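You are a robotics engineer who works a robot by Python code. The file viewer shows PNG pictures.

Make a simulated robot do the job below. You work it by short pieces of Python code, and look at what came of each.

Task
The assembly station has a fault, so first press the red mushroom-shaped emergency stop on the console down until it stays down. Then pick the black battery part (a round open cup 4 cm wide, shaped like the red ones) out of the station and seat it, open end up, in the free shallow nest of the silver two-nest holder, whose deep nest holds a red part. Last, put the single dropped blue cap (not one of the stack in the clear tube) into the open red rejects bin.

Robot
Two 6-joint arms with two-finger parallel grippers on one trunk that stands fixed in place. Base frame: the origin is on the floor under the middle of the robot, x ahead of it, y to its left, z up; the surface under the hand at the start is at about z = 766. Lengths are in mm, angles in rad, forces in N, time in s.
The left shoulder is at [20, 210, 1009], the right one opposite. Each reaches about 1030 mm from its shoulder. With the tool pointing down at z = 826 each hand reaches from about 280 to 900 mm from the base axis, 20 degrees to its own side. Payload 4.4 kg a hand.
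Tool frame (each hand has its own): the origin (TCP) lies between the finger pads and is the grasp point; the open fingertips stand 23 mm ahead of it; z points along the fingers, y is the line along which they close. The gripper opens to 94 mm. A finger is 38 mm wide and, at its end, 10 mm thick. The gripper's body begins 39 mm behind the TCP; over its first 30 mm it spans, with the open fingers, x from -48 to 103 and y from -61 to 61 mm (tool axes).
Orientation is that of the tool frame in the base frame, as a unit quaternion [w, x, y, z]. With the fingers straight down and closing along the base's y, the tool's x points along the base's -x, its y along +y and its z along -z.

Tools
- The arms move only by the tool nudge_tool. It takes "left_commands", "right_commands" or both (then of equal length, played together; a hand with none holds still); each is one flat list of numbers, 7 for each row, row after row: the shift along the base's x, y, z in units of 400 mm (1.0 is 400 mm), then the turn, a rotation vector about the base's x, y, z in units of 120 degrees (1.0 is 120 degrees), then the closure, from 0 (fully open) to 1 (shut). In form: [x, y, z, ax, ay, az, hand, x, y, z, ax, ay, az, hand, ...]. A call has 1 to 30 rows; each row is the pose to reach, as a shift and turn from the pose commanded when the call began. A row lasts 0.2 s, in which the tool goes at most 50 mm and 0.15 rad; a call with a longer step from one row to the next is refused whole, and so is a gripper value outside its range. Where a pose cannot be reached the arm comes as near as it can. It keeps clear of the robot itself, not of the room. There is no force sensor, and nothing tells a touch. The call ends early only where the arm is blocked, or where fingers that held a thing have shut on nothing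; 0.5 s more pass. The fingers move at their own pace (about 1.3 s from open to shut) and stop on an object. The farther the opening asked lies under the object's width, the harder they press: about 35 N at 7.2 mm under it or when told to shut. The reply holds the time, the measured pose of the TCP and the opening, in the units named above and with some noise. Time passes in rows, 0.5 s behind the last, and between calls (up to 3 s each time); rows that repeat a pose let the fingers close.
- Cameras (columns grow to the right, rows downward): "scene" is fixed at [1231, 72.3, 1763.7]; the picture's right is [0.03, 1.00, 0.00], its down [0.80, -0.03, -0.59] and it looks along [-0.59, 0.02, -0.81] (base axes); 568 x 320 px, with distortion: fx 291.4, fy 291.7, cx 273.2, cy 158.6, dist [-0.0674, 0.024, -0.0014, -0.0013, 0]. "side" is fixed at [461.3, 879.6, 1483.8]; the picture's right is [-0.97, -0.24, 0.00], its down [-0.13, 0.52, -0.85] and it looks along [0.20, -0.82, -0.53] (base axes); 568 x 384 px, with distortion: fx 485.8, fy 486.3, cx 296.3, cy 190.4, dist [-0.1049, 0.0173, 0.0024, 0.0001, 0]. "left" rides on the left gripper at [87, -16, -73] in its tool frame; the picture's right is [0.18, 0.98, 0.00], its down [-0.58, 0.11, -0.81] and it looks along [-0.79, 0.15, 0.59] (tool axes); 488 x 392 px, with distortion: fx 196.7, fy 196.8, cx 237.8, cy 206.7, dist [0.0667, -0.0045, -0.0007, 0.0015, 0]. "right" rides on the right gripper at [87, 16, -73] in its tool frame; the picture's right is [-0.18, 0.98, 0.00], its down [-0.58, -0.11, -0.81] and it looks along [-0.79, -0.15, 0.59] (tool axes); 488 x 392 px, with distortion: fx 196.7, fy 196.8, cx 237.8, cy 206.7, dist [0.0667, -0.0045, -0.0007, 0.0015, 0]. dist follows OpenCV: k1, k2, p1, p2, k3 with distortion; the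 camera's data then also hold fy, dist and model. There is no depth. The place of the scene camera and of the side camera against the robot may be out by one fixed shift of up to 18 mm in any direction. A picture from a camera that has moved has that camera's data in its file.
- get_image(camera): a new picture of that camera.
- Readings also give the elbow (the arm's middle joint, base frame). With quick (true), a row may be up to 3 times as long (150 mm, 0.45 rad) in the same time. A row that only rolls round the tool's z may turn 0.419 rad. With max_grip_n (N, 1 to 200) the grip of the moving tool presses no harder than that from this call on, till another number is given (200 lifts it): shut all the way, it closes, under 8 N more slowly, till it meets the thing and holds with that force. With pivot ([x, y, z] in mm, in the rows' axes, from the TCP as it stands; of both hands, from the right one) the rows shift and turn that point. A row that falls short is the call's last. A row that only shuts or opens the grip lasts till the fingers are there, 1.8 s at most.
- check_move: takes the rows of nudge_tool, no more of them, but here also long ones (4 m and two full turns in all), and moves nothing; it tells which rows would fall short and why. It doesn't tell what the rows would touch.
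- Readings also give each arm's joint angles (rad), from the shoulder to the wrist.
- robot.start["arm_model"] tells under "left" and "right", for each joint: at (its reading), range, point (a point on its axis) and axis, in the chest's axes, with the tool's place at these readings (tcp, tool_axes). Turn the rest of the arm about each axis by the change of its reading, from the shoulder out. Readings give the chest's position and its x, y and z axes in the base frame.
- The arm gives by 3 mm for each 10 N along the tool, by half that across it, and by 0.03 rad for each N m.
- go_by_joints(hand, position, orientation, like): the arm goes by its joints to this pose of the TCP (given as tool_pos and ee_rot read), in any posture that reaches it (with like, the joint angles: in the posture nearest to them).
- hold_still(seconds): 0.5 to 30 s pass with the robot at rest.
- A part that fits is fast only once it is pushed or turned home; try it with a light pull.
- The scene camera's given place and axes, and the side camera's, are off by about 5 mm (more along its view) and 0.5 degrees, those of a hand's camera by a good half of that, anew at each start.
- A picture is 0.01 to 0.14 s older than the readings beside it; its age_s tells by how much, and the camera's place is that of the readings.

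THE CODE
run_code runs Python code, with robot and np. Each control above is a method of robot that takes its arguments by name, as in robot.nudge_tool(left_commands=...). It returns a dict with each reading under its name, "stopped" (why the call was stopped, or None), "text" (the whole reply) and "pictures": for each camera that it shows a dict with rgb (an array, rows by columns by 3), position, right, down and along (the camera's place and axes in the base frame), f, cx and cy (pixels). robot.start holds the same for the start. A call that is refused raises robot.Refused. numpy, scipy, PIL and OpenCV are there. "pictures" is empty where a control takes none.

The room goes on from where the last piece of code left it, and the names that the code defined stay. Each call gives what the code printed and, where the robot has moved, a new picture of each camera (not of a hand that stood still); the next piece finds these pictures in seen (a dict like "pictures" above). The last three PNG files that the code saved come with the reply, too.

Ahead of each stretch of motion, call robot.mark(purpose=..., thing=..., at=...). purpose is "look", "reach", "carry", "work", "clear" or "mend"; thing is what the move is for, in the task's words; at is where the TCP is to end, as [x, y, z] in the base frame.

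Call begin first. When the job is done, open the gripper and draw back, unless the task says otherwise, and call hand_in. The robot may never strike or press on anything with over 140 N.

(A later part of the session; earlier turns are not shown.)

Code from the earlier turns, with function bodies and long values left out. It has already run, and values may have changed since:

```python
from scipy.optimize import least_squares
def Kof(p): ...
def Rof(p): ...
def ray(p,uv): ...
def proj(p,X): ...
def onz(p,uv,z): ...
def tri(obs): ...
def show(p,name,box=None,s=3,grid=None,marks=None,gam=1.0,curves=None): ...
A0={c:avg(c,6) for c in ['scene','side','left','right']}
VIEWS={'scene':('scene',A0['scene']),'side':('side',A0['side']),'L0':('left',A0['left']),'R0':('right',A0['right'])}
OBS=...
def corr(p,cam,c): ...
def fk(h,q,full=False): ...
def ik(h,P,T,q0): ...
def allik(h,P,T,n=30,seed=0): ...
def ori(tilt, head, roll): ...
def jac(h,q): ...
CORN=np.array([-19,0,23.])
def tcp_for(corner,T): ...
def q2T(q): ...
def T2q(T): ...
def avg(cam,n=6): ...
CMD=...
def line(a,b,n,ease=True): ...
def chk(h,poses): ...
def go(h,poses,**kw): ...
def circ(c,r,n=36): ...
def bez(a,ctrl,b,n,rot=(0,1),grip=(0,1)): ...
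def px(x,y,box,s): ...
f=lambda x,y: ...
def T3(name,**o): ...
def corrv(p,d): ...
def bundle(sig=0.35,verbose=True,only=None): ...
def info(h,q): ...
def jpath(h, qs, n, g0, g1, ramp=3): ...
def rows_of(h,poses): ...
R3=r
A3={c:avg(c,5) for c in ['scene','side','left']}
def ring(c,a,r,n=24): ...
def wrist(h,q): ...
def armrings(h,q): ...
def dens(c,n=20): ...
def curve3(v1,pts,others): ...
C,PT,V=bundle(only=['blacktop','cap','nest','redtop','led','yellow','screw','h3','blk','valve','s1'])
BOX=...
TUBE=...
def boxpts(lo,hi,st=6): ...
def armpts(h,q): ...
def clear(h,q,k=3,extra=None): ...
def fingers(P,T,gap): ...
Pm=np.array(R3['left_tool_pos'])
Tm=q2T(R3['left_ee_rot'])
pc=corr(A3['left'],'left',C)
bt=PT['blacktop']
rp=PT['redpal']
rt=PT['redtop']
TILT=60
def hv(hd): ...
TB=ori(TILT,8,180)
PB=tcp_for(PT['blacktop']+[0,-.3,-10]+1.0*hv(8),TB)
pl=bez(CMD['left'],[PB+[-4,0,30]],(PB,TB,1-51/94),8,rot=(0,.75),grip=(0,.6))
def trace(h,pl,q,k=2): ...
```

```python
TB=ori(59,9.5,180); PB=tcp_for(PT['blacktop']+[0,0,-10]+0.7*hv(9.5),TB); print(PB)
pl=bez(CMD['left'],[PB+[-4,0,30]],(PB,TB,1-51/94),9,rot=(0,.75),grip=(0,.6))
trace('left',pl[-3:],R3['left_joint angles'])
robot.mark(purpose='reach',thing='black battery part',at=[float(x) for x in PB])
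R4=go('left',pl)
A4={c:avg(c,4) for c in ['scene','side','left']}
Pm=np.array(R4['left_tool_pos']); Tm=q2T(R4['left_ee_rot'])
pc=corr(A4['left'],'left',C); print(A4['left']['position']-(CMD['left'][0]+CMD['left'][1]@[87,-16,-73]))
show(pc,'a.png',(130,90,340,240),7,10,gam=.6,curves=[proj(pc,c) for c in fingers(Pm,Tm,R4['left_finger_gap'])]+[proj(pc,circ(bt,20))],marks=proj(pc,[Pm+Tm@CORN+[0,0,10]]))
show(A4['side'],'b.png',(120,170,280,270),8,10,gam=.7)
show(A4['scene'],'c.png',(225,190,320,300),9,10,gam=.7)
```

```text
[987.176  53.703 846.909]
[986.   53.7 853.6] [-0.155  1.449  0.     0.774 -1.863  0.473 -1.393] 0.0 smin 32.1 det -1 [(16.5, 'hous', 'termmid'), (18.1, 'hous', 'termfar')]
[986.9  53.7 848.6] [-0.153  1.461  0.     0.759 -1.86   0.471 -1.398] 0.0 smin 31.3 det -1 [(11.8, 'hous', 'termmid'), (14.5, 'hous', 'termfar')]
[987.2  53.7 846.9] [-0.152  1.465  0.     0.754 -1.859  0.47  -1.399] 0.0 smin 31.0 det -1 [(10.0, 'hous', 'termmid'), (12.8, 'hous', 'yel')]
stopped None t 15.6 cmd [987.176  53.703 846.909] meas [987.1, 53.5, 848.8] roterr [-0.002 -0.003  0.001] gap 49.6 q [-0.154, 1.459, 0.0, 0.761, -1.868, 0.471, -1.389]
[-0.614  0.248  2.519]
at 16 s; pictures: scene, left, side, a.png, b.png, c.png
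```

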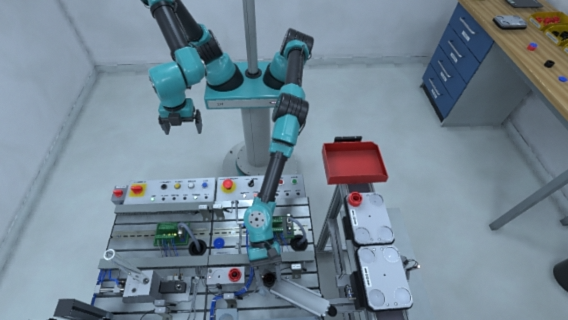

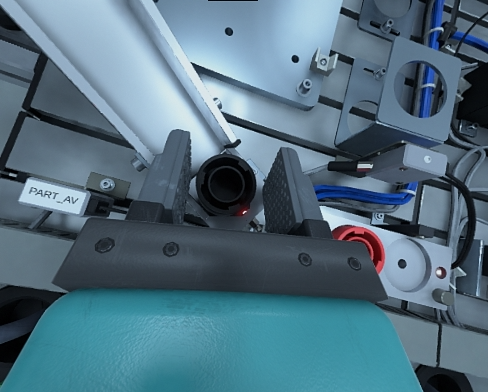

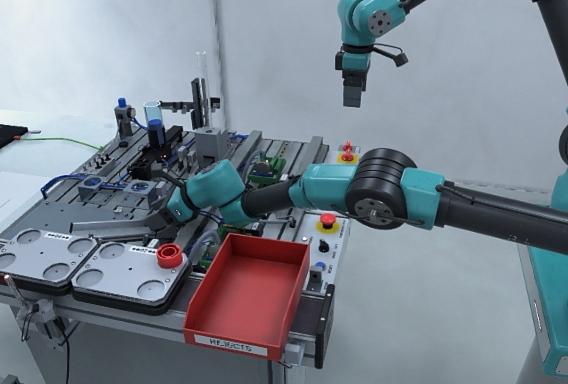

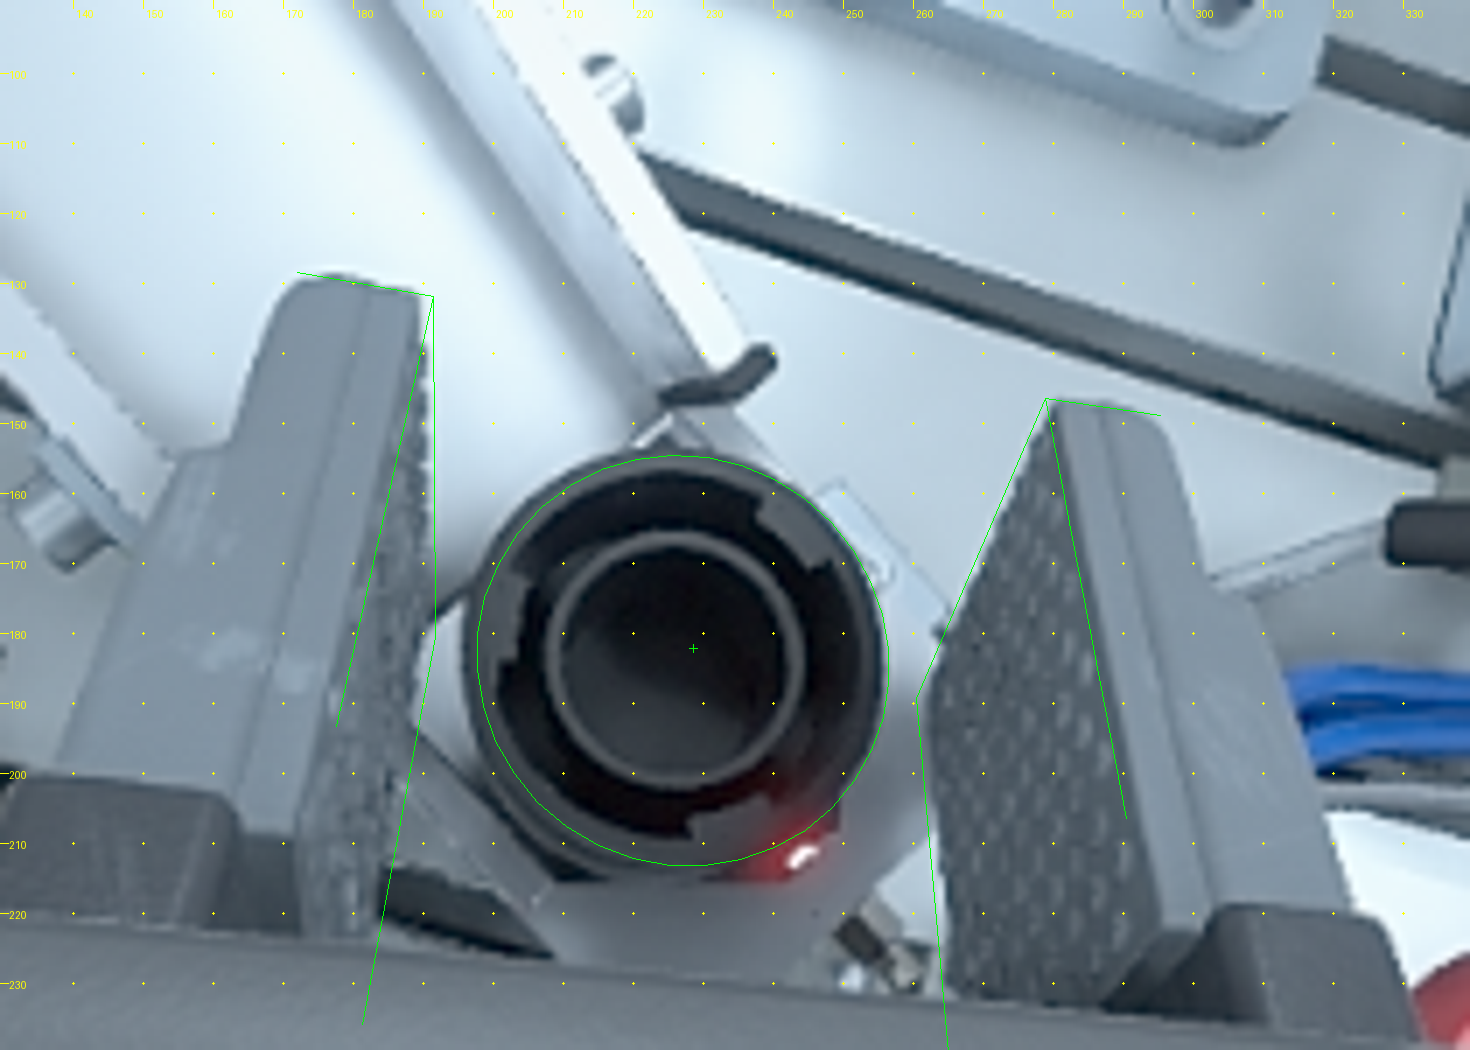

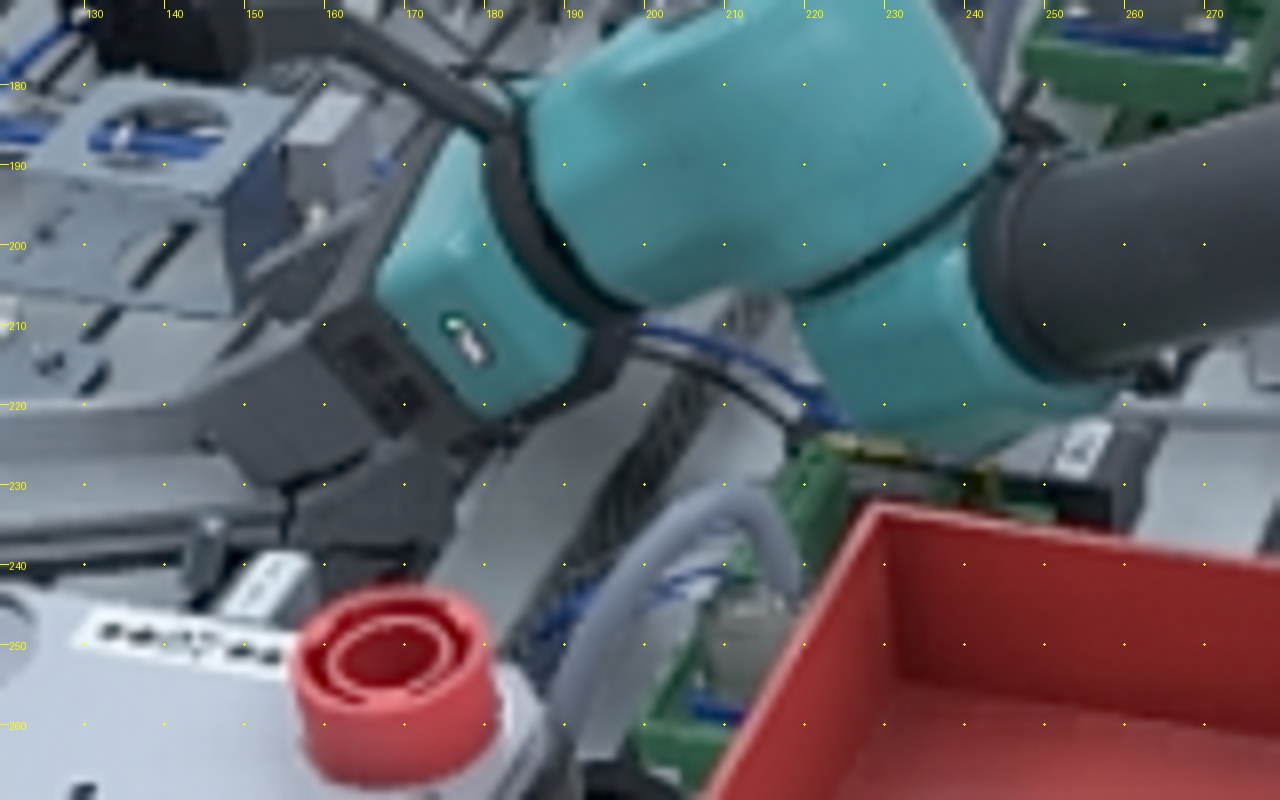

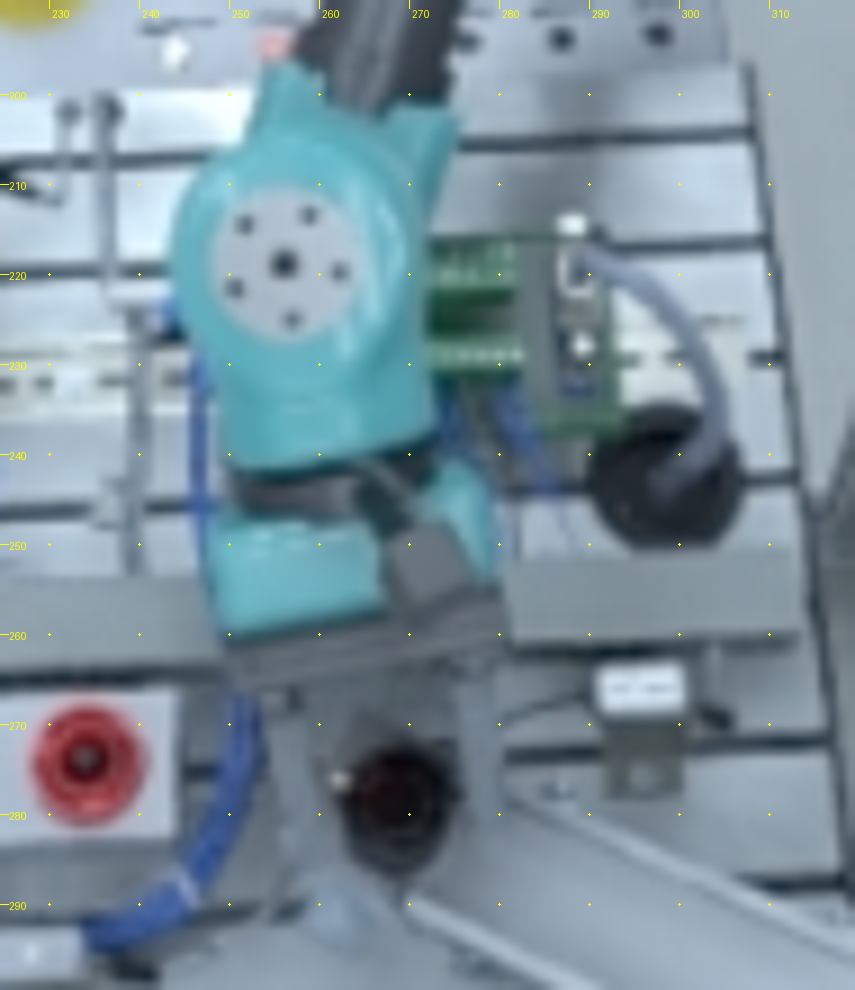

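```python
from scipy.ndimage import map_coordinates, gaussian_filter
from scipy.optimize import minimize
def fitring(p,c0,r0,sign=1,sm=.6,ch=None):
    g=np.asarray(p['rgb'],float); g=gaussian_filter(g.mean(2) if ch is None else g@np.array(ch),sm)
    def sc(x):
        v=0
        for dr,w in ((0,2),(-1.8,-1),(1.8,-1)):
            uv=proj(p,circ([x[0],x[1],c0[2]],x[2]+dr,90)); v+=w*map_coordinates(g,[uv[:,1],uv[:,0]],order=3).mean()
        return -sign*v
    x0=np.array([c0[0],c0[1],r0]); s=minimize(sc,x0,method='Nelder-Mead',options=dict(initial_simplex=np.vstack([x0,x0+np.eye(3)*.6]),xatol=.01,fatol=.01)); return s.x,s.fun
A4b=avg('left',4)
for nm,p in (('L3',A3['left']),('L4',A4['left']),('L4b',A4b),('seen',seen['left'])):
    pc=corr(p,'left',C); x,f=fitring(pc,bt+[0,.5,0],11.7); print(nm,p['position'],x,f,proj(pc,[x[0],x[1],bt[2]]))
show(A4b,'a.png',(325,210,470,315),9,5,gam=1.1)
show(A4b,'b.png',(0,0,488,240),3.2,20,gam=.9)
```

```text
L3 [ 936.3   72.  1009.1] [996.321  55.234  11.618] -62.623097469297676 [[220.931 175.947]]
L4 [966.4  66.8 961.6] [996.035  56.329  11.773] -60.77767246585434 [[226.18  183.564]]
L4b [966.4  66.8 961.6] [996.038  56.332  11.772] -60.969519737210604 [[226.177 183.558]]
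seen [966.4  66.8 961.6] [996.044  56.33   11.77 ] -56.00866072521744 [[226.182 183.55 ]]
at 16 s; pictures: a.png, b.png
```

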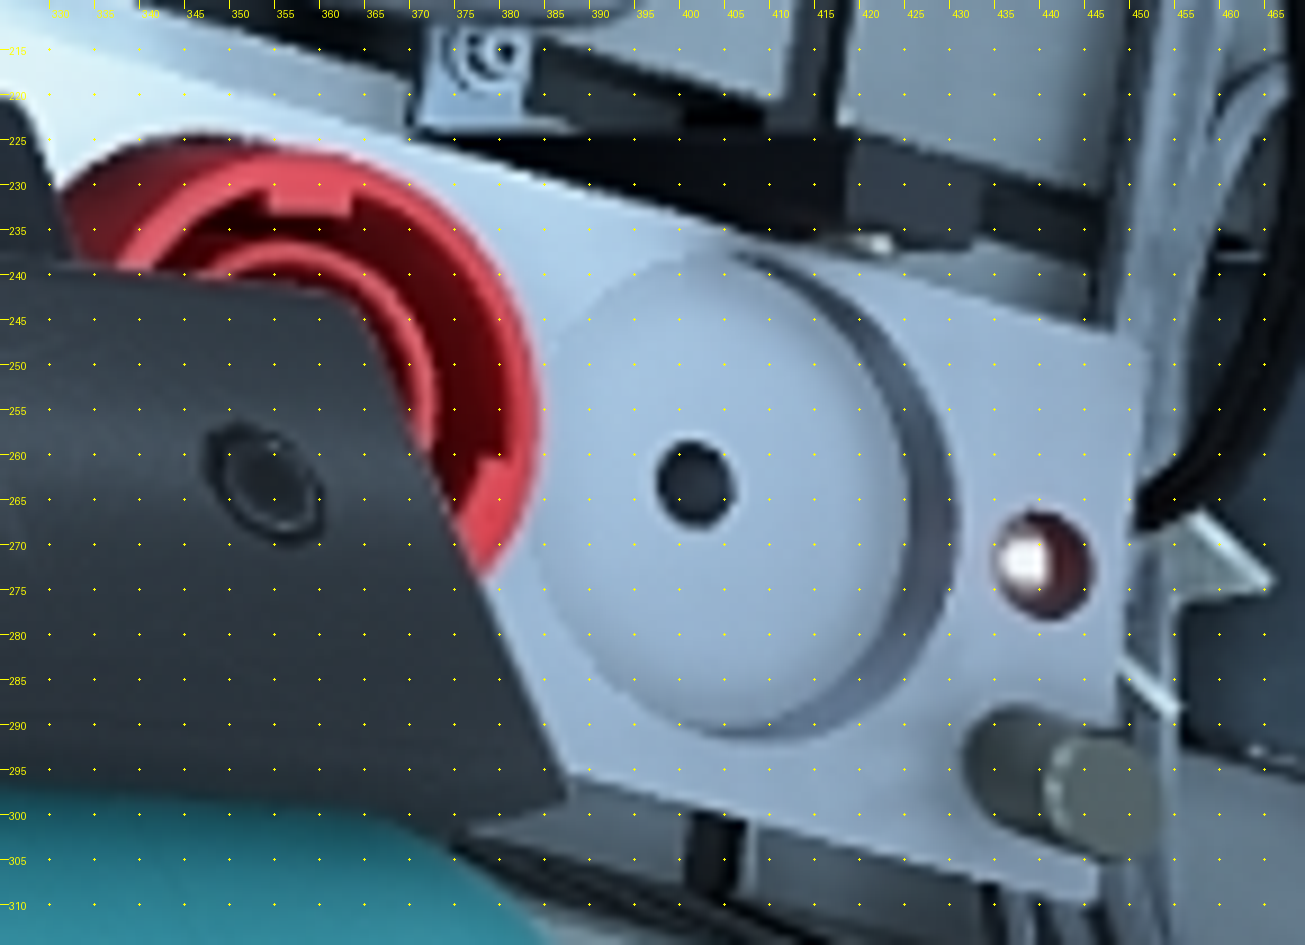

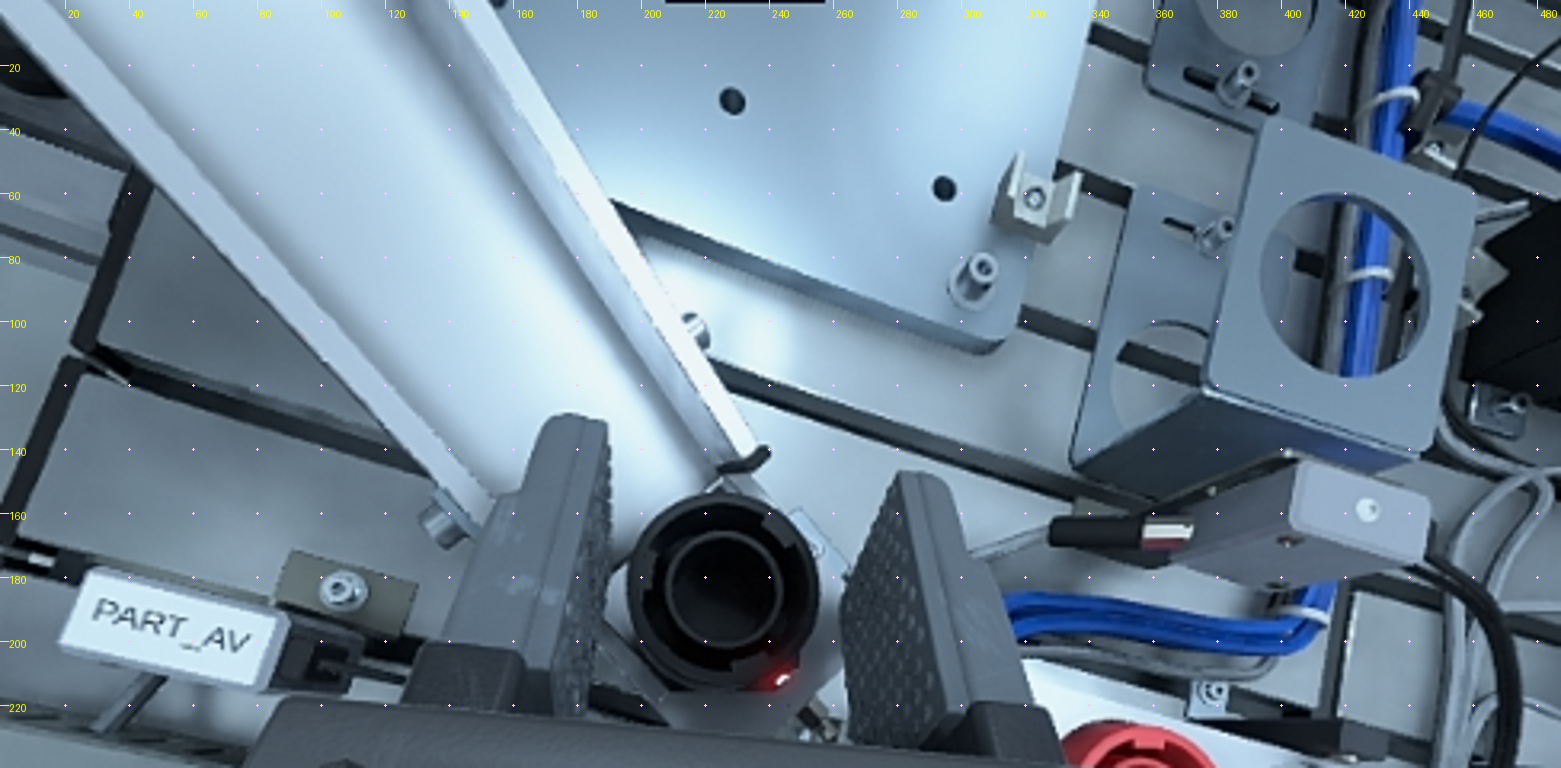

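```python
f=lambda x,y:px(x,y,(0,0),3.2)
VIEWS['L4']=('left',A4b)
OBS['L3'].update(blacktop=(220.93,175.95),hole1=f(629,226),hole2=f(798,254),clip=f(865,249),bolt=f(839,306),s4=f(1120,421),sm=f(1089,578),bb=f(997,130),led=(386,208.3))
OBS['L4']=dict(blacktop=(226.18,183.56),hole1=f(732,101),hole2=f(944,188),clip=f(1035,197),bolt=f(984,268),s4=f(1368,509),sm=f(1216,690),bb=f(1247,73),s3=f(170,628),nest=(401.7,263.2),led=(440.3,272.3),screw=(447.3,298))
OBS['side'].update(hole2=(113.5,217.8)); OBS['scene'].update(s4=(227.9,295.3))
# finger tip corners as known points in the tool frame
def toolcam(p):
    q=dict(p); q['position']=np.array([87,-16,-73.]); R=Rof(A0['left'])@q2T(robot.start['left_ee_rot']); q['right'],q['down'],q['along']=R; return q
print(Rof(A0['left'])@q2T(robot.start['left_ee_rot']), Rof(A4b)@Tm, Tm.T@(A4b['position']-Pm))
C,PT,V=bundle(only=['blacktop','cap','nest','redtop','led','screw','h3','blk','valve','s1','s4','hole1','hole2'])
def fitcirc(views,x0,fixr=None):
    def res(x):
        r=fixr or x[3]; o=[]
        for p,uvs in views:
            for uv in uvs: X=onz(p,uv,x[2]); o.append(np.hypot(X[0]-x[0],X[1]-x[1])-r)
        return np.array(o)
    s=least_squares(res,x0); return s.x,np.sqrt(np.mean(s.fun**2))
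g4=lambda *a:[px(x,y,(325,210),9) for x,y in a]; g3=lambda *a:[px(x,y,(305,165),12) for x,y in a]
red4=g4((120,260),(165,198),(230,158),(300,147),(380,160),(455,205),(510,280),(538,380),(533,480),(495,570)); red3=g3((200,266),(270,272),(340,305),(410,365),(455,445),(468,520),(450,610),(400,680))
print('red',fitcirc([(V['L4'],red4),(V['L3'],red3)],[976,-53,821,20]))
rim4=g4((740,252),(820,275),(890,335),(940,425),(960,520),(945,620),(900,695),(830,735),(760,742)); rim3=g3((660,287),(740,305),(810,360),(870,445),(897,540),(885,640),(830,718),(750,750))
print('rim',fitcirc([(V['L4'],rim4),(V['L3'],rim3)],[978,-103,812,21]))
fl4=g4((770,275),(830,315),(880,400),(910,510),(895,620),(850,690),(780,725)); fl3=g3((690,312),(760,350),(825,420),(862,520),(857,630),(810,710))
print('floor',fitcirc([(V['L4'],fl4),(V['L3'],fl3)],[978,-103,808,21]))
```

```text
[[ 0.185  0.983 -0.   ]
 [-0.58   0.109 -0.807]
 [-0.793  0.149  0.591]] [[ 0.183  0.983  0.001]
 [-0.581  0.109 -0.806]
 [-0.793  0.148  0.592]] [ 87.52  -16.27  -73.517]
rms px 0.15734134633324803
[[-1.103 -0.935  1.131 -0.004 -0.001 -0.003]
 [-0.992 -0.521  1.299  0.    -0.001 -0.003]
 [ 4.097  1.441  3.241  0.001 -0.004  0.001]
 [-1.629  2.217 -5.554  0.005 -0.002 -0.002]] [ 0.537 -8.     2.398]
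['L0', 'R0', 'R1', 'R2', 'L3', 'L4']
[[-0.05   0.151  0.003  0.    -0.001 -0.   ]
 [-0.284  0.087 -0.081 -0.001 -0.001  0.001]
 [-0.343 -0.439  0.179  0.     0.001 -0.   ]
 [ 0.588  0.226  0.135  0.001 -0.    -0.001]
 [-0.189  0.38   0.423  0.    -0.    -0.   ]
 [ 0.154 -0.49  -0.598 -0.     0.     0.001]]
blacktop [995.7  55.4 829.4] [1.1 1.  1.8]
blk [956.7  43.5 814.1] [1.1 1.1 1.8]
cap [ 856.9 -116.8  782.1] [1.2 1.2 1.6]
h3 [ 951.5 -139.2  814.4] [1.2 1.6 1.9]
hole1 [1138.3   88.1  788.4] [6.3 1.3 6.4]
hole2 [1142.7   22.1  784.8] [1.9 1.1 2.1]
led [ 979.1 -131.9  813.6] [1.2 1.5 1.8]
nest [ 977.8 -102.8  809.4] [1.1 1.2 1.6]
redtop [976.  -52.4 822.2] [1.3 1.3 1.7]
s1 [ 746.6 -119.9  847.5] [1.1 1.1 1.5]
s4 [1044.7  -64.7  848.4] [1.3 1.3 1.6]
screw [ 961.1 -131.2  820.2] [1.2 1.5 1.7]
valve [772.2   4.7 812.5] [1.  1.1 1.5]
  res scene tie1 [0.333 0.746]
  res side yellow [-0.038 -0.806]
red (array([975.514, -53.956, 822.947,  20.104]), np.float64(0.19821496640197622))
rim (array([ 977.688, -101.621,  814.261,   21.562]), np.float64(0.29705153261764755))
floor (array([ 977.36 , -102.421,  809.664,   21.924]), np.float64(0.36686830607239546))
at 16 s; pictures: none, as the robot has not moved
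```

```python
robot.mark(purpose='reach',thing='black battery part',at=[float(x) for x in PB])
R5=go('left',[(PB,TB,1.)],max_grip_n=22)
A5={c:avg(c,3) for c in ['left']}
Pm=np.array(R5['left_tool_pos']); Tm=q2T(R5['left_ee_rot']); bt=PT['blacktop']
pc=corr(A5['left'],'left',C); x,f_=fitring(pc,bt,11.7); print(A5['left']['position'],x,proj(pc,[x[0],x[1],bt[2]]))
show(pc,'a.png',(130,90,340,240),7,10,gam=.6)
```

```text
stopped None t 16.5 cmd [987.176  53.703 846.909] meas [986.2, 53.7, 849.1] roterr [ 0.004 -0.007 -0.001] gap 38.7 q [-0.152, 1.461, 0.0, 0.763, -1.878, 0.475, -1.382]
[966.5  66.2 960.2] [995.979  54.591  11.586] [[228.361 183.885]]
at 17 s; pictures: scene, left, side, a.png
```

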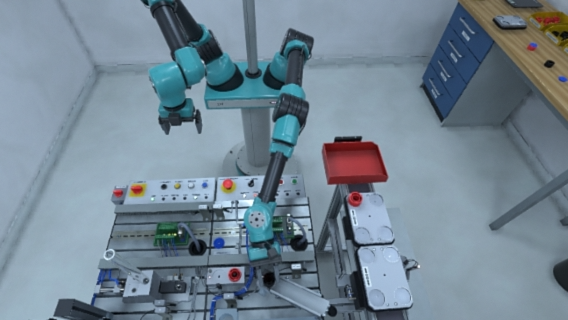

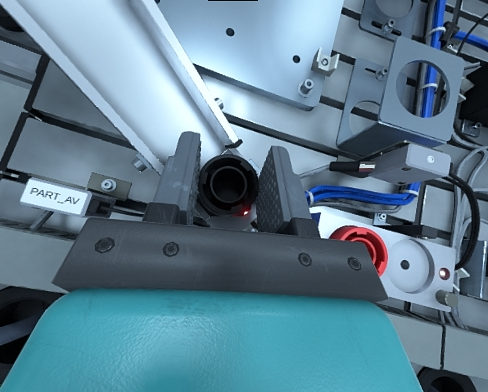

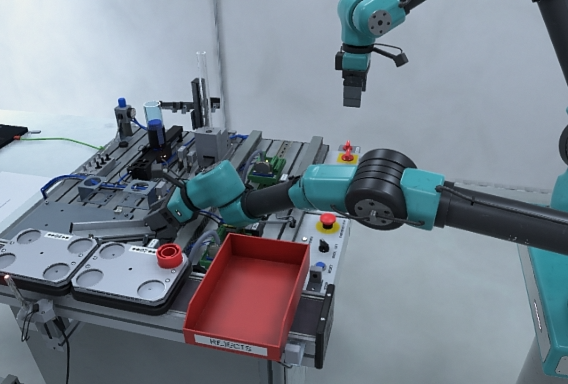

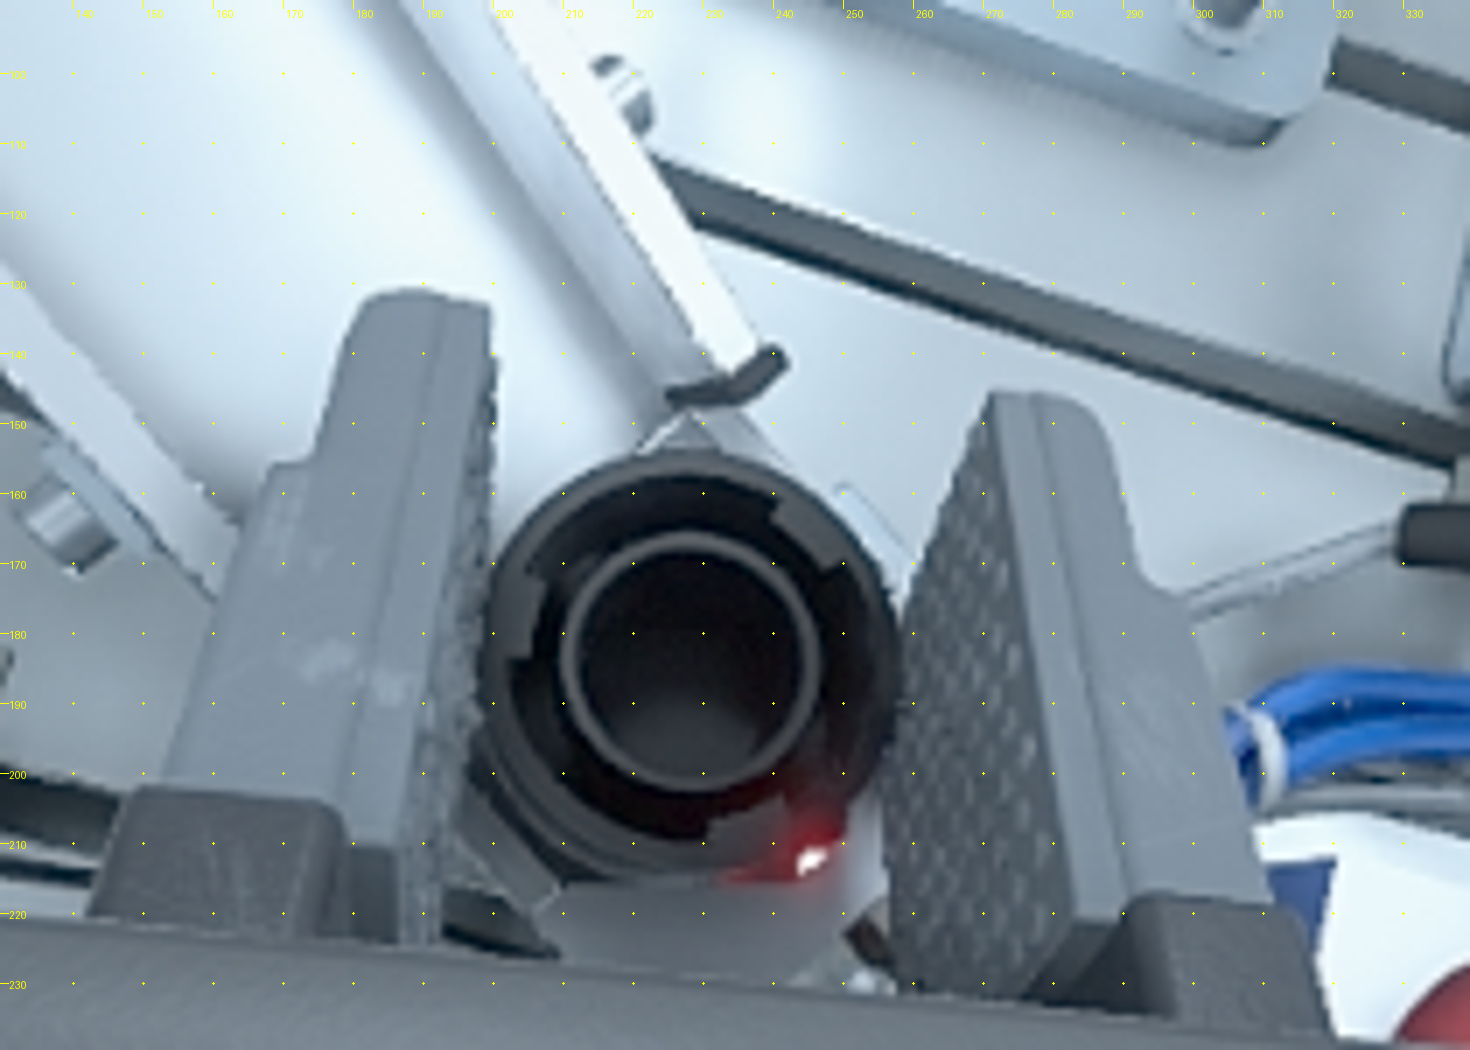

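```python
OFF=np.array([-.2,-.3,1.7])  # measured minus commanded
part_t=TB.T@(np.array([995.7,55.1,829.4])-(PB+OFF)); print('part top in tool',part_t)
NEST=np.array([977.7,-102.5,809.5])
for tilt in (59.5,60,60.5):
  for hd in (-15,-13.5,-12):
    TN=ori(tilt,hd,180); PN=NEST+[0,0,22.5]-TN@part_t-OFF
    q,e=ik('left',PN,TN,R5['left_joint angles']); print(tilt,hd,PN,q,round(e,2),info('left',q),clear('left',q))
TN=ori(60,-13.5,180); PN=NEST+[0,0,22.5]-TN@part_t-OFF; HOV=PN+[0,0,16]
pl=bez(CMD['left'],[PB+[1,1,50],PB+[-2,0,85],HOV+[-4,10,70],HOV+[0,0,40]],(HOV,TN,1.),16,rot=(.12,.88))
trace('left',pl,R5['left_joint angles']); chk('left',pl+[(PN,TN,1.),(PN+[3,-1,0],TN,1.)])
```

```text
part top in tool [-11.89   -0.233  17.509]
59.5 -15 [ 969.096 -100.083  849.431] [-0.27   1.553  0.     0.639 -1.69   0.19  -1.732] 0.0 smin 10.7 det -1 [(16.9, 'hous', 's1'), (19.1, 'hous', 'fit'), (24.2, 'hous', 'sil')]
59.5 -13.5 [ 969.044 -100.314  849.431] [-0.274  1.557  0.     0.633 -1.692  0.216 -1.713] 0.0 smin 11.8 det -1 [(13.3, 'hous', 's1'), (21.4, 'hous', 'fit'), (24.4, 'hous', 'sil')]
59.5 -12 [ 968.997 -100.546  849.431] [-0.279  1.563  0.     0.624 -1.688  0.242 -1.703] 0.0 smin 12.6 det -1 [(9.3, 'hous', 's1'), (24.6, 'hous', 'fit'), (25.4, 'body', 'duct')]
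60 -15 [ 968.935 -100.039  849.351] [-0.262  1.549  0.     0.648 -1.775  0.183 -1.651] 0.0 smin 11.8 det -1 [(14.4, 'hous', 'fit'), (18.8, 'hous', 'H1'), (19.4, 'hous', 's1')]
60 -13.5 [ 968.882 -100.275  849.351] [-0.267  1.554  0.     0.642 -1.769  0.21  -1.641] 0.0 smin 12.9 det -1 [(15.6, 'hous', 's1'), (16.3, 'hous', 'fit'), (22.0, 'hous', 'sil')]
60 -12 [ 968.834 -100.512  849.351] [-0.273  1.559  0.     0.635 -1.759  0.237 -1.636] 0.0 smin 13.8 det -1 [(12.2, 'hous', 's1'), (19.4, 'hous', 'fit'), (22.3, 'hous', 'sil')]
60.5 -15 [968.775 -99.996 849.27 ] [-0.255  1.547  0.     0.654 -1.854  0.178 -1.577] 0.0 smin 12.9 det -1 [(12.3, 'hous', 'fit'), (13.5, 'hous', 'H1'), (19.6, 'hous', 'sil')]
60.5 -13.5 [ 968.72  -100.236  849.27 ] [-0.261  1.551  0.     0.65  -1.841  0.206 -1.573] 0.0 smin 14.0 det -1 [(12.8, 'hous', 'fit'), (16.8, 'hous', 'H1'), (19.6, 'hous', 'sil')]
60.5 -12 [ 968.672 -100.477  849.27 ] [-0.267  1.556  0.     0.643 -1.825  0.233 -1.573] 0.0 smin 14.8 det -1 [(15.0, 'hous', 's1'), (15.1, 'hous', 'fit'), (20.2, 'hous', 'sil')]
[987.2  53.7 849.1] [-0.154  1.461  0.     0.756 -1.856  0.471 -1.402] 0.0 smin 31.1 det -1 [(12.2, 'hous', 'termmid'), (14.8, 'hous', 'termfar')]
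[987.3  53.8 855.7] [-0.157  1.451  0.     0.763 -1.846  0.472 -1.412] 0.0 smin 31.2 det -1 [(18.6, 'hous', 'termfar'), (18.6, 'hous', 'termmid')]
[987.3  53.3 866.3] [-0.163  1.436  0.     0.772 -1.828  0.476 -1.428] 0.0 smin 31.4 det -1 [(26.8, 'hous', 'termfar'), (29.0, 'hous', 'termmid')]
[986.7  50.3 880.3] [-0.171  1.413  0.     0.79  -1.815  0.469 -1.444] 0.0 smin 31.5 det -1 [(39.4, 'hous', 'termfar'), (42.8, 'hous', 'termmid')]
[985.2  41.5 895.2] [-0.181  1.386  0.     0.816 -1.817  0.442 -1.459] 0.0 smin 31.0 det -1 [(50.2, 'body', 'H1'), (52.6, 'body', 'H2')]
[982.7  25.9 907.1] [-0.196  1.37   0.     0.831 -1.814  0.415 -1.478] 0.0 smin 29.9 det -1 [(53.6, 'body', 'H1'), (59.7, 'body', 'H2')]
[979.8   5.9 914.7] [-0.214  1.365  0.     0.836 -1.809  0.386 -1.5  ] 0.0 smin 28.2 det -1 [(56.1, 'body', 'H1'), (63.9, 'hous', 'H1')]
[976.8 -16.1 918.4] [-0.232  1.369  0.     0.83  -1.8    0.356 -1.526] 0.0 smin 26.1 det -1 [(58.0, 'body', 'H1'), (66.2, 'hous', 'H1')]
[974.  -38.3 918.5] [-0.25   1.383  0.     0.815 -1.785  0.326 -1.558] 0.0 smin 23.6 det -1 [(57.5, 'body', 'H1'), (66.4, 'hous', 'H1')]
[971.6 -59.5 915.2] [-0.266  1.403  0.     0.791 -1.763  0.295 -1.597] 0.0 smin 20.9 det -1 [(57.2, 'body', 'H1'), (65.6, 'hous', 'H1')]
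[969.9 -78.  908.1] [-0.278  1.43   0.     0.76  -1.736  0.264 -1.641] 0.0 smin 18.0 det -1 [(58.4, 'body', 'H1'), (62.6, 'hous', 'H1')]
[968.9 -91.5 897.2] [-0.284  1.461  0.     0.726 -1.713  0.234 -1.682] 0.0 smin 15.3 det -1 [(50.7, 'hous', 's1'), (56.5, 'hous', 'H1')]
[968.7 -98.1 884.6] [-0.284  1.49   0.     0.696 -1.706  0.222 -1.695] 0.0 smin 13.9 det -1 [(38.1, 'hous', 's1'), (49.0, 'hous', 'H1')]
[ 968.8 -100.   874.1] [-0.281  1.511  0.     0.677 -1.717  0.22  -1.686] 0.0 smin 13.5 det -1 [(29.2, 'hous', 's1'), (40.0, 'hous', 'fit')]
[ 968.9 -100.3  867.6] [-0.278  1.522  0.     0.668 -1.731  0.217 -1.674] 0.0 smin 13.3 det -1 [(24.6, 'hous', 's1'), (33.6, 'hous', 'fit')]
[ 968.9 -100.3  865.4] [-0.276  1.526  0.     0.665 -1.736  0.216 -1.669] 0.0 smin 13.3 det -1 [(23.3, 'hous', 's1'), (31.5, 'hous', 'fit')]
every row is in reach
at 17 s; pictures: scene, side
```

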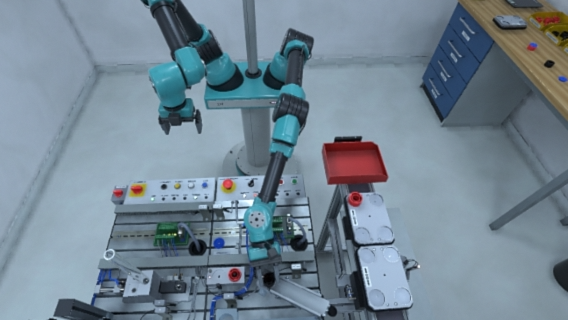

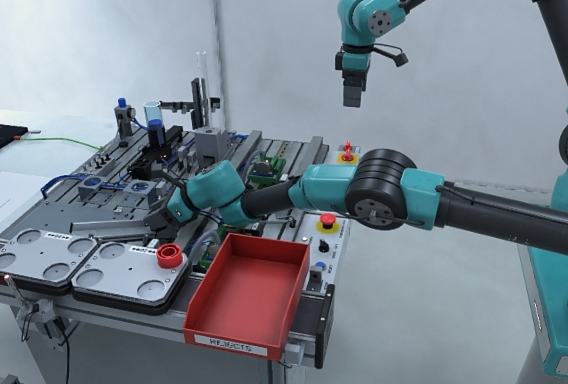

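```python
robot.mark(purpose='carry',thing='black battery part',at=[float(x) for x in HOV])
pl=bez(CMD['left'],[PB+[1,1,45],PB+[-2,0,72],HOV+[-4,10,55],HOV+[0,0,32]],(HOV,TN,1.),15,rot=(.12,.88))
R6=go('left',pl)
A6={c:avg(c,4) for c in ['left','scene','side','right']}
Pm=np.array(R6['left_tool_pos']); Tm=q2T(R6['left_ee_rot']); top=Pm+Tm@part_t
pc=corr(A6['left'],'left',C); x,f_=fitring(pc,top,11.7); print(A6['left']['position'],top,x,proj(pc,[x[0],x[1],top[2]]))
show(pc,'a.png',(0,0,488,260),3.2,20,gam=.8,marks=proj(pc,[PT[n] for n in ('nest','redtop','led','screw','hole1','hole2','clip','bolt','s4','sm','bb','blk','h3')]))
show(pc,'b.png',(130,110,340,240),7,10,gam=.7,curves=[proj(pc,circ(NEST+[0,0,4.7],21.7))])
show(A6['scene'],'c.png',(180,190,280,300),9,10,gam=.7)
```

```text
stopped None t 20.0 cmd [ 968.882 -100.275  865.351] meas [968.8, -101.7, 864.7] roterr [0.001 0.001 0.002] gap 38.7 q [-0.278, 1.531, 0.0, 0.658, -1.716, 0.216, -1.689]
[953.9 -79.8 978. ] [ 977.807 -103.594  845.64 ] [ 978.213 -103.174   11.799] [[228.487 183.899]]
at 20 s; pictures: scene, left, side, a.png, b.png, c.png
```

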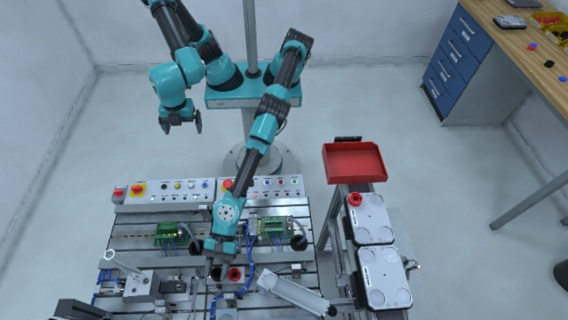

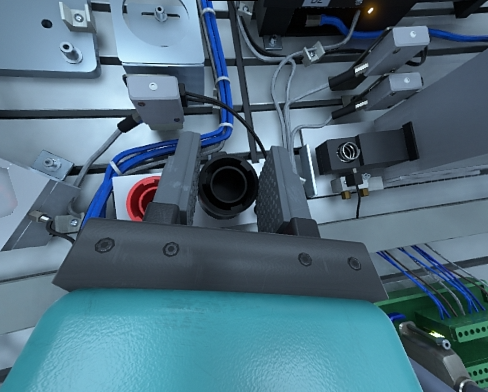

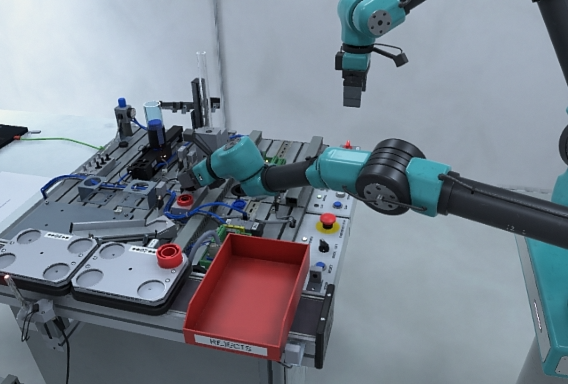

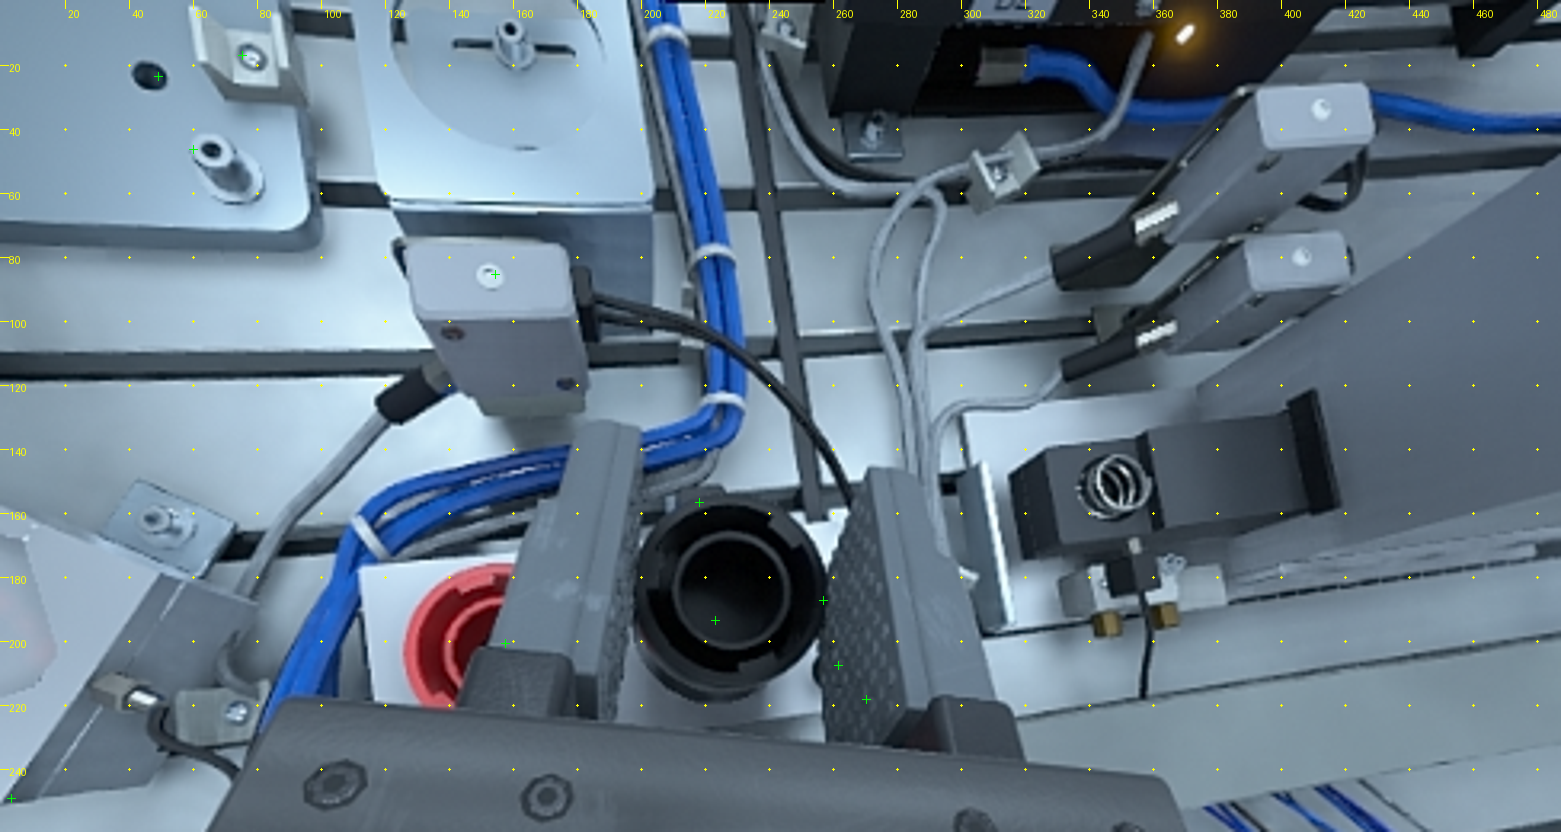

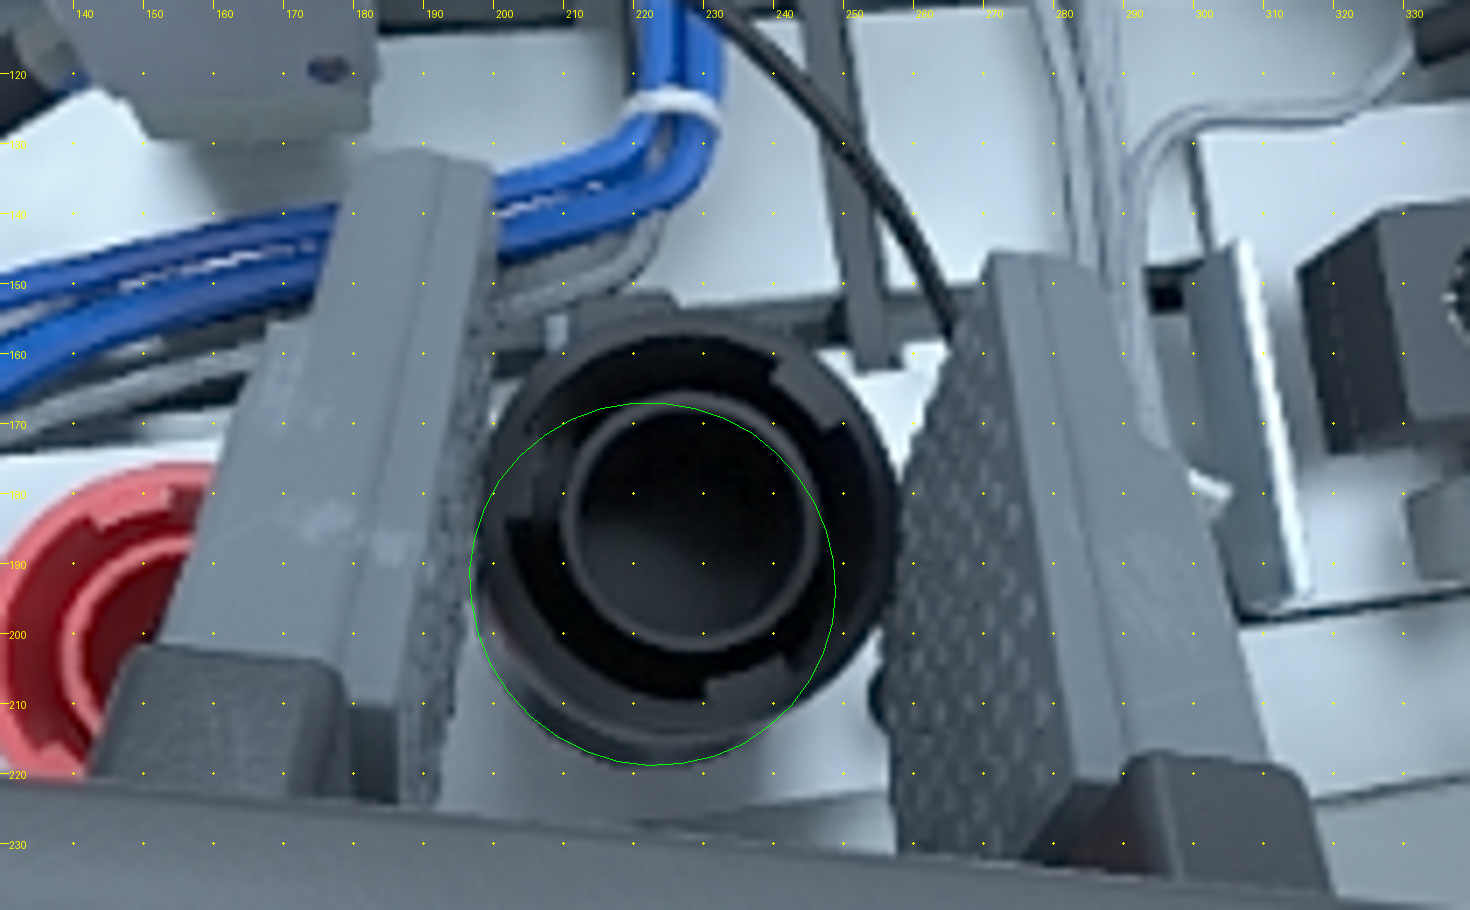

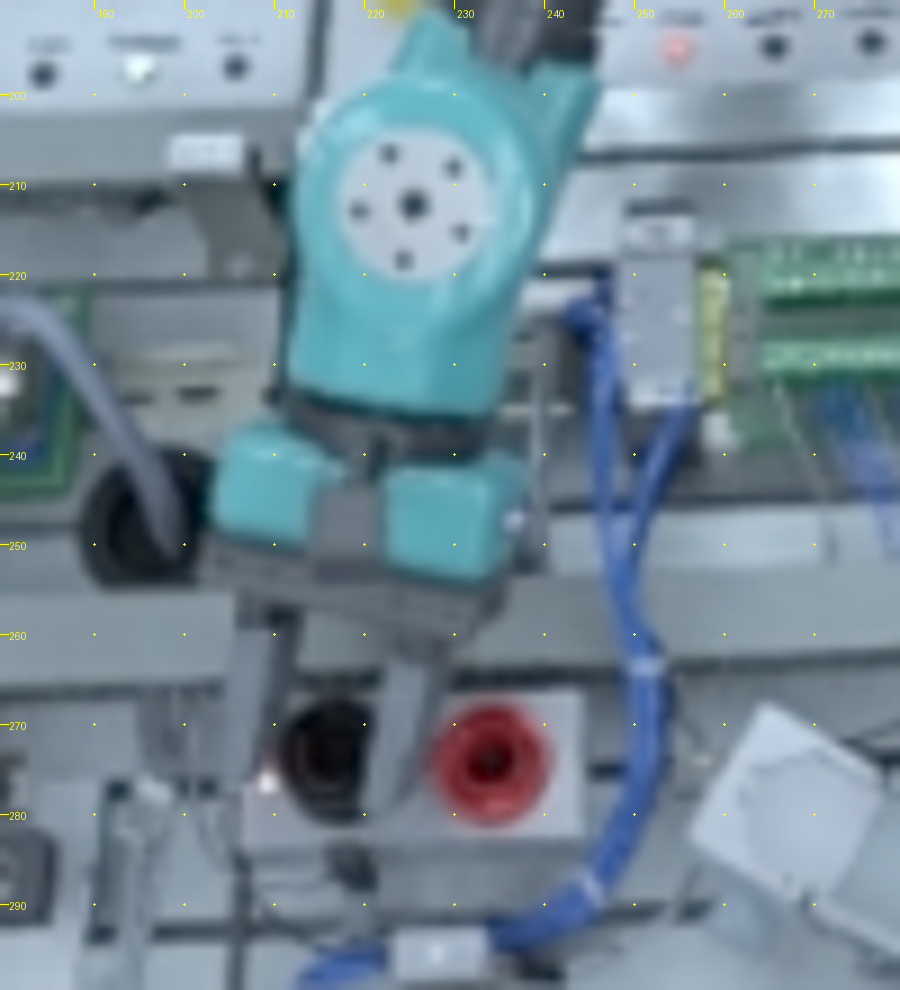

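```python
VIEWS['L6']=('left',A6['left'])
OBS['L6']=dict(hole2=f(149,76),clip=f(252,57),bolt=f(211,150),s4=f(489,276),tie2=f(370,537),tie3=f(724,400),tie5=f(667,35),blk=f(5,801),screwL=f(237,711),clip2=f(1001,175),oled=f(1185,34),h2=f(360,568),bb2=f(510,30),brass1=f(1107,624))
OBS['L3'].update(screwL=(246.3,210.5),clip2=f(1341,369),oled=f(1503,298),brass1=f(1421,727),tie3=f(1136,508),tie5=f(1119,256))
OBS['L4'].update(bb2=f(1224,228),tie3=f(1310,614),tie5=f(1370,273))
OBS['scene'].update(h2=(244.4,282.3),tie3=(213.2,300)); OBS['side'].update(h2=(171.0,207.4))
C,PT,V=bundle(only=['blacktop','cap','nest','redtop','led','screw','h3','h2','blk','valve','s1','s4','hole2'])
print('red34',fitcirc([(V['L4'],red4),(V['L3'],red3)],[976,-53,821,20]))
print('rim',fitcirc([(V['L4'],rim4),(V['L3'],rim3)],[978,-103,812,21]))
print('floor',fitcirc([(V['L4'],fl4),(V['L3'],fl3)],[978,-103,808,21]))
red6=[f(510,562),f(475,566),f(440,584),f(414,614),f(404,650),f(409,682),f(420,703)]
print('red346',fitcirc([(V['L4'],red4),(V['L3'],red3),(V['L6'],red6)],[976,-53,821,20]))
for v in ('L3','L4'): print(v,fitring(V[v],PT['blacktop'],11.7))
for z in (845,846,847,848): print(z,fitring(V['L6'],[978,-103,z],11.7))
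show(V['L6'],'a.png',(105,140,275,235),9,10,gam=.55,curves=[proj(V['L6'],c) for c in (circ(PT['redtop'],20),circ(PT['nest']+[0,0,4.7],21.7))])
show(V['L6'],'b.png',(185,140,275,235),12,10,gam=.5)
show(A6['side'],'c.png',(160,150,290,230),11,10,gam=.7)
```

```text
rms px 0.18108008701496914
[[-0.825 -1.019  1.814 -0.004 -0.001 -0.003]
 [-1.157 -0.746  1.855  0.    -0.002 -0.003]
 [ 3.668  1.325  3.11   0.001 -0.005  0.001]
 [-1.202  2.227 -5.681  0.005 -0.002 -0.002]] [ 0.704 -7.649  2.216]
['L0', 'R0', 'R1', 'R2', 'L3', 'L4', 'L6']
[[-0.037  0.163  0.035  0.    -0.001 -0.   ]
 [-0.269  0.102 -0.14  -0.001 -0.001  0.001]
 [-0.35  -0.438  0.259  0.     0.001 -0.   ]
 [ 0.582  0.241  0.119  0.001 -0.    -0.001]
 [-0.334  0.593  0.484 -0.     0.    -0.001]
 [-0.019 -0.377 -0.487 -0.     0.     0.001]
 [ 0.269 -0.35  -0.156  0.    -0.001  0.001]]
blacktop [995.6  55.8 829.8] [1.  0.9 1.7]
blk [956.7  43.9 814.2] [1.  0.9 1.5]
cap [ 856.7 -116.3  782.3] [1.1 1.1 1.6]
h2 [999.8 -20.4 810.8] [1.1 1.  1.6]
h3 [ 951.2 -138.7  814.8] [1.1 1.5 1.8]
hole2 [1141.5   22.8  786.2] [1.3 1.  1.6]
led [ 978.9 -131.4  814. ] [1.1 1.4 1.7]
nest [ 977.6 -102.3  809.7] [1.  1.1 1.5]
redtop [975.7 -51.9 822.4] [1.2 1.2 1.7]
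s1 [ 746.4 -119.4  847.7] [1.  1.  1.4]
s4 [1044.2  -63.8  849.1] [1.1 1.  1.4]
screw [ 960.9 -130.7  820.6] [1.1 1.4 1.6]
valve [772.    5.1 812.7] [1.  1.  1.5]
  res scene tie1 [0.336 0.823]
  res side yellow [-0.028 -0.801]
  res side tie2 [0.868 0.429]
  res L3 clip2 [-0.101  0.77 ]
red34 (array([975.342, -53.404, 823.332,  20.083]), np.float64(0.18331764448675844))
rim (array([ 977.49 , -101.115,  814.625,   21.547]), np.float64(0.3065621970473324))
floor (array([ 977.169, -101.982,  809.961,   21.923]), np.float64(0.39446766099127667))
red346 (array([974.913, -52.46 , 824.368,  20.125]), np.float64(0.2470934943827345))
L3 (array([995.633,  55.657,  11.552]), np.float64(-62.76741918452544))
L4 (array([995.519,  55.941,  11.6  ]), np.float64(-61.032039839510674))
845 (array([ 978.685, -103.415,   11.851]), np.float64(-59.348673540506454))
846 (array([ 978.486, -103.265,   11.757]), np.float64(-59.39379011411462))
847 (array([ 978.287, -103.11 ,   11.666]), np.float64(-59.43426634361789))
848 (array([ 978.084, -102.966,   11.58 ]), np.float64(-59.47350480796704))
at 20 s; pictures: a.png, b.png, c.png
```

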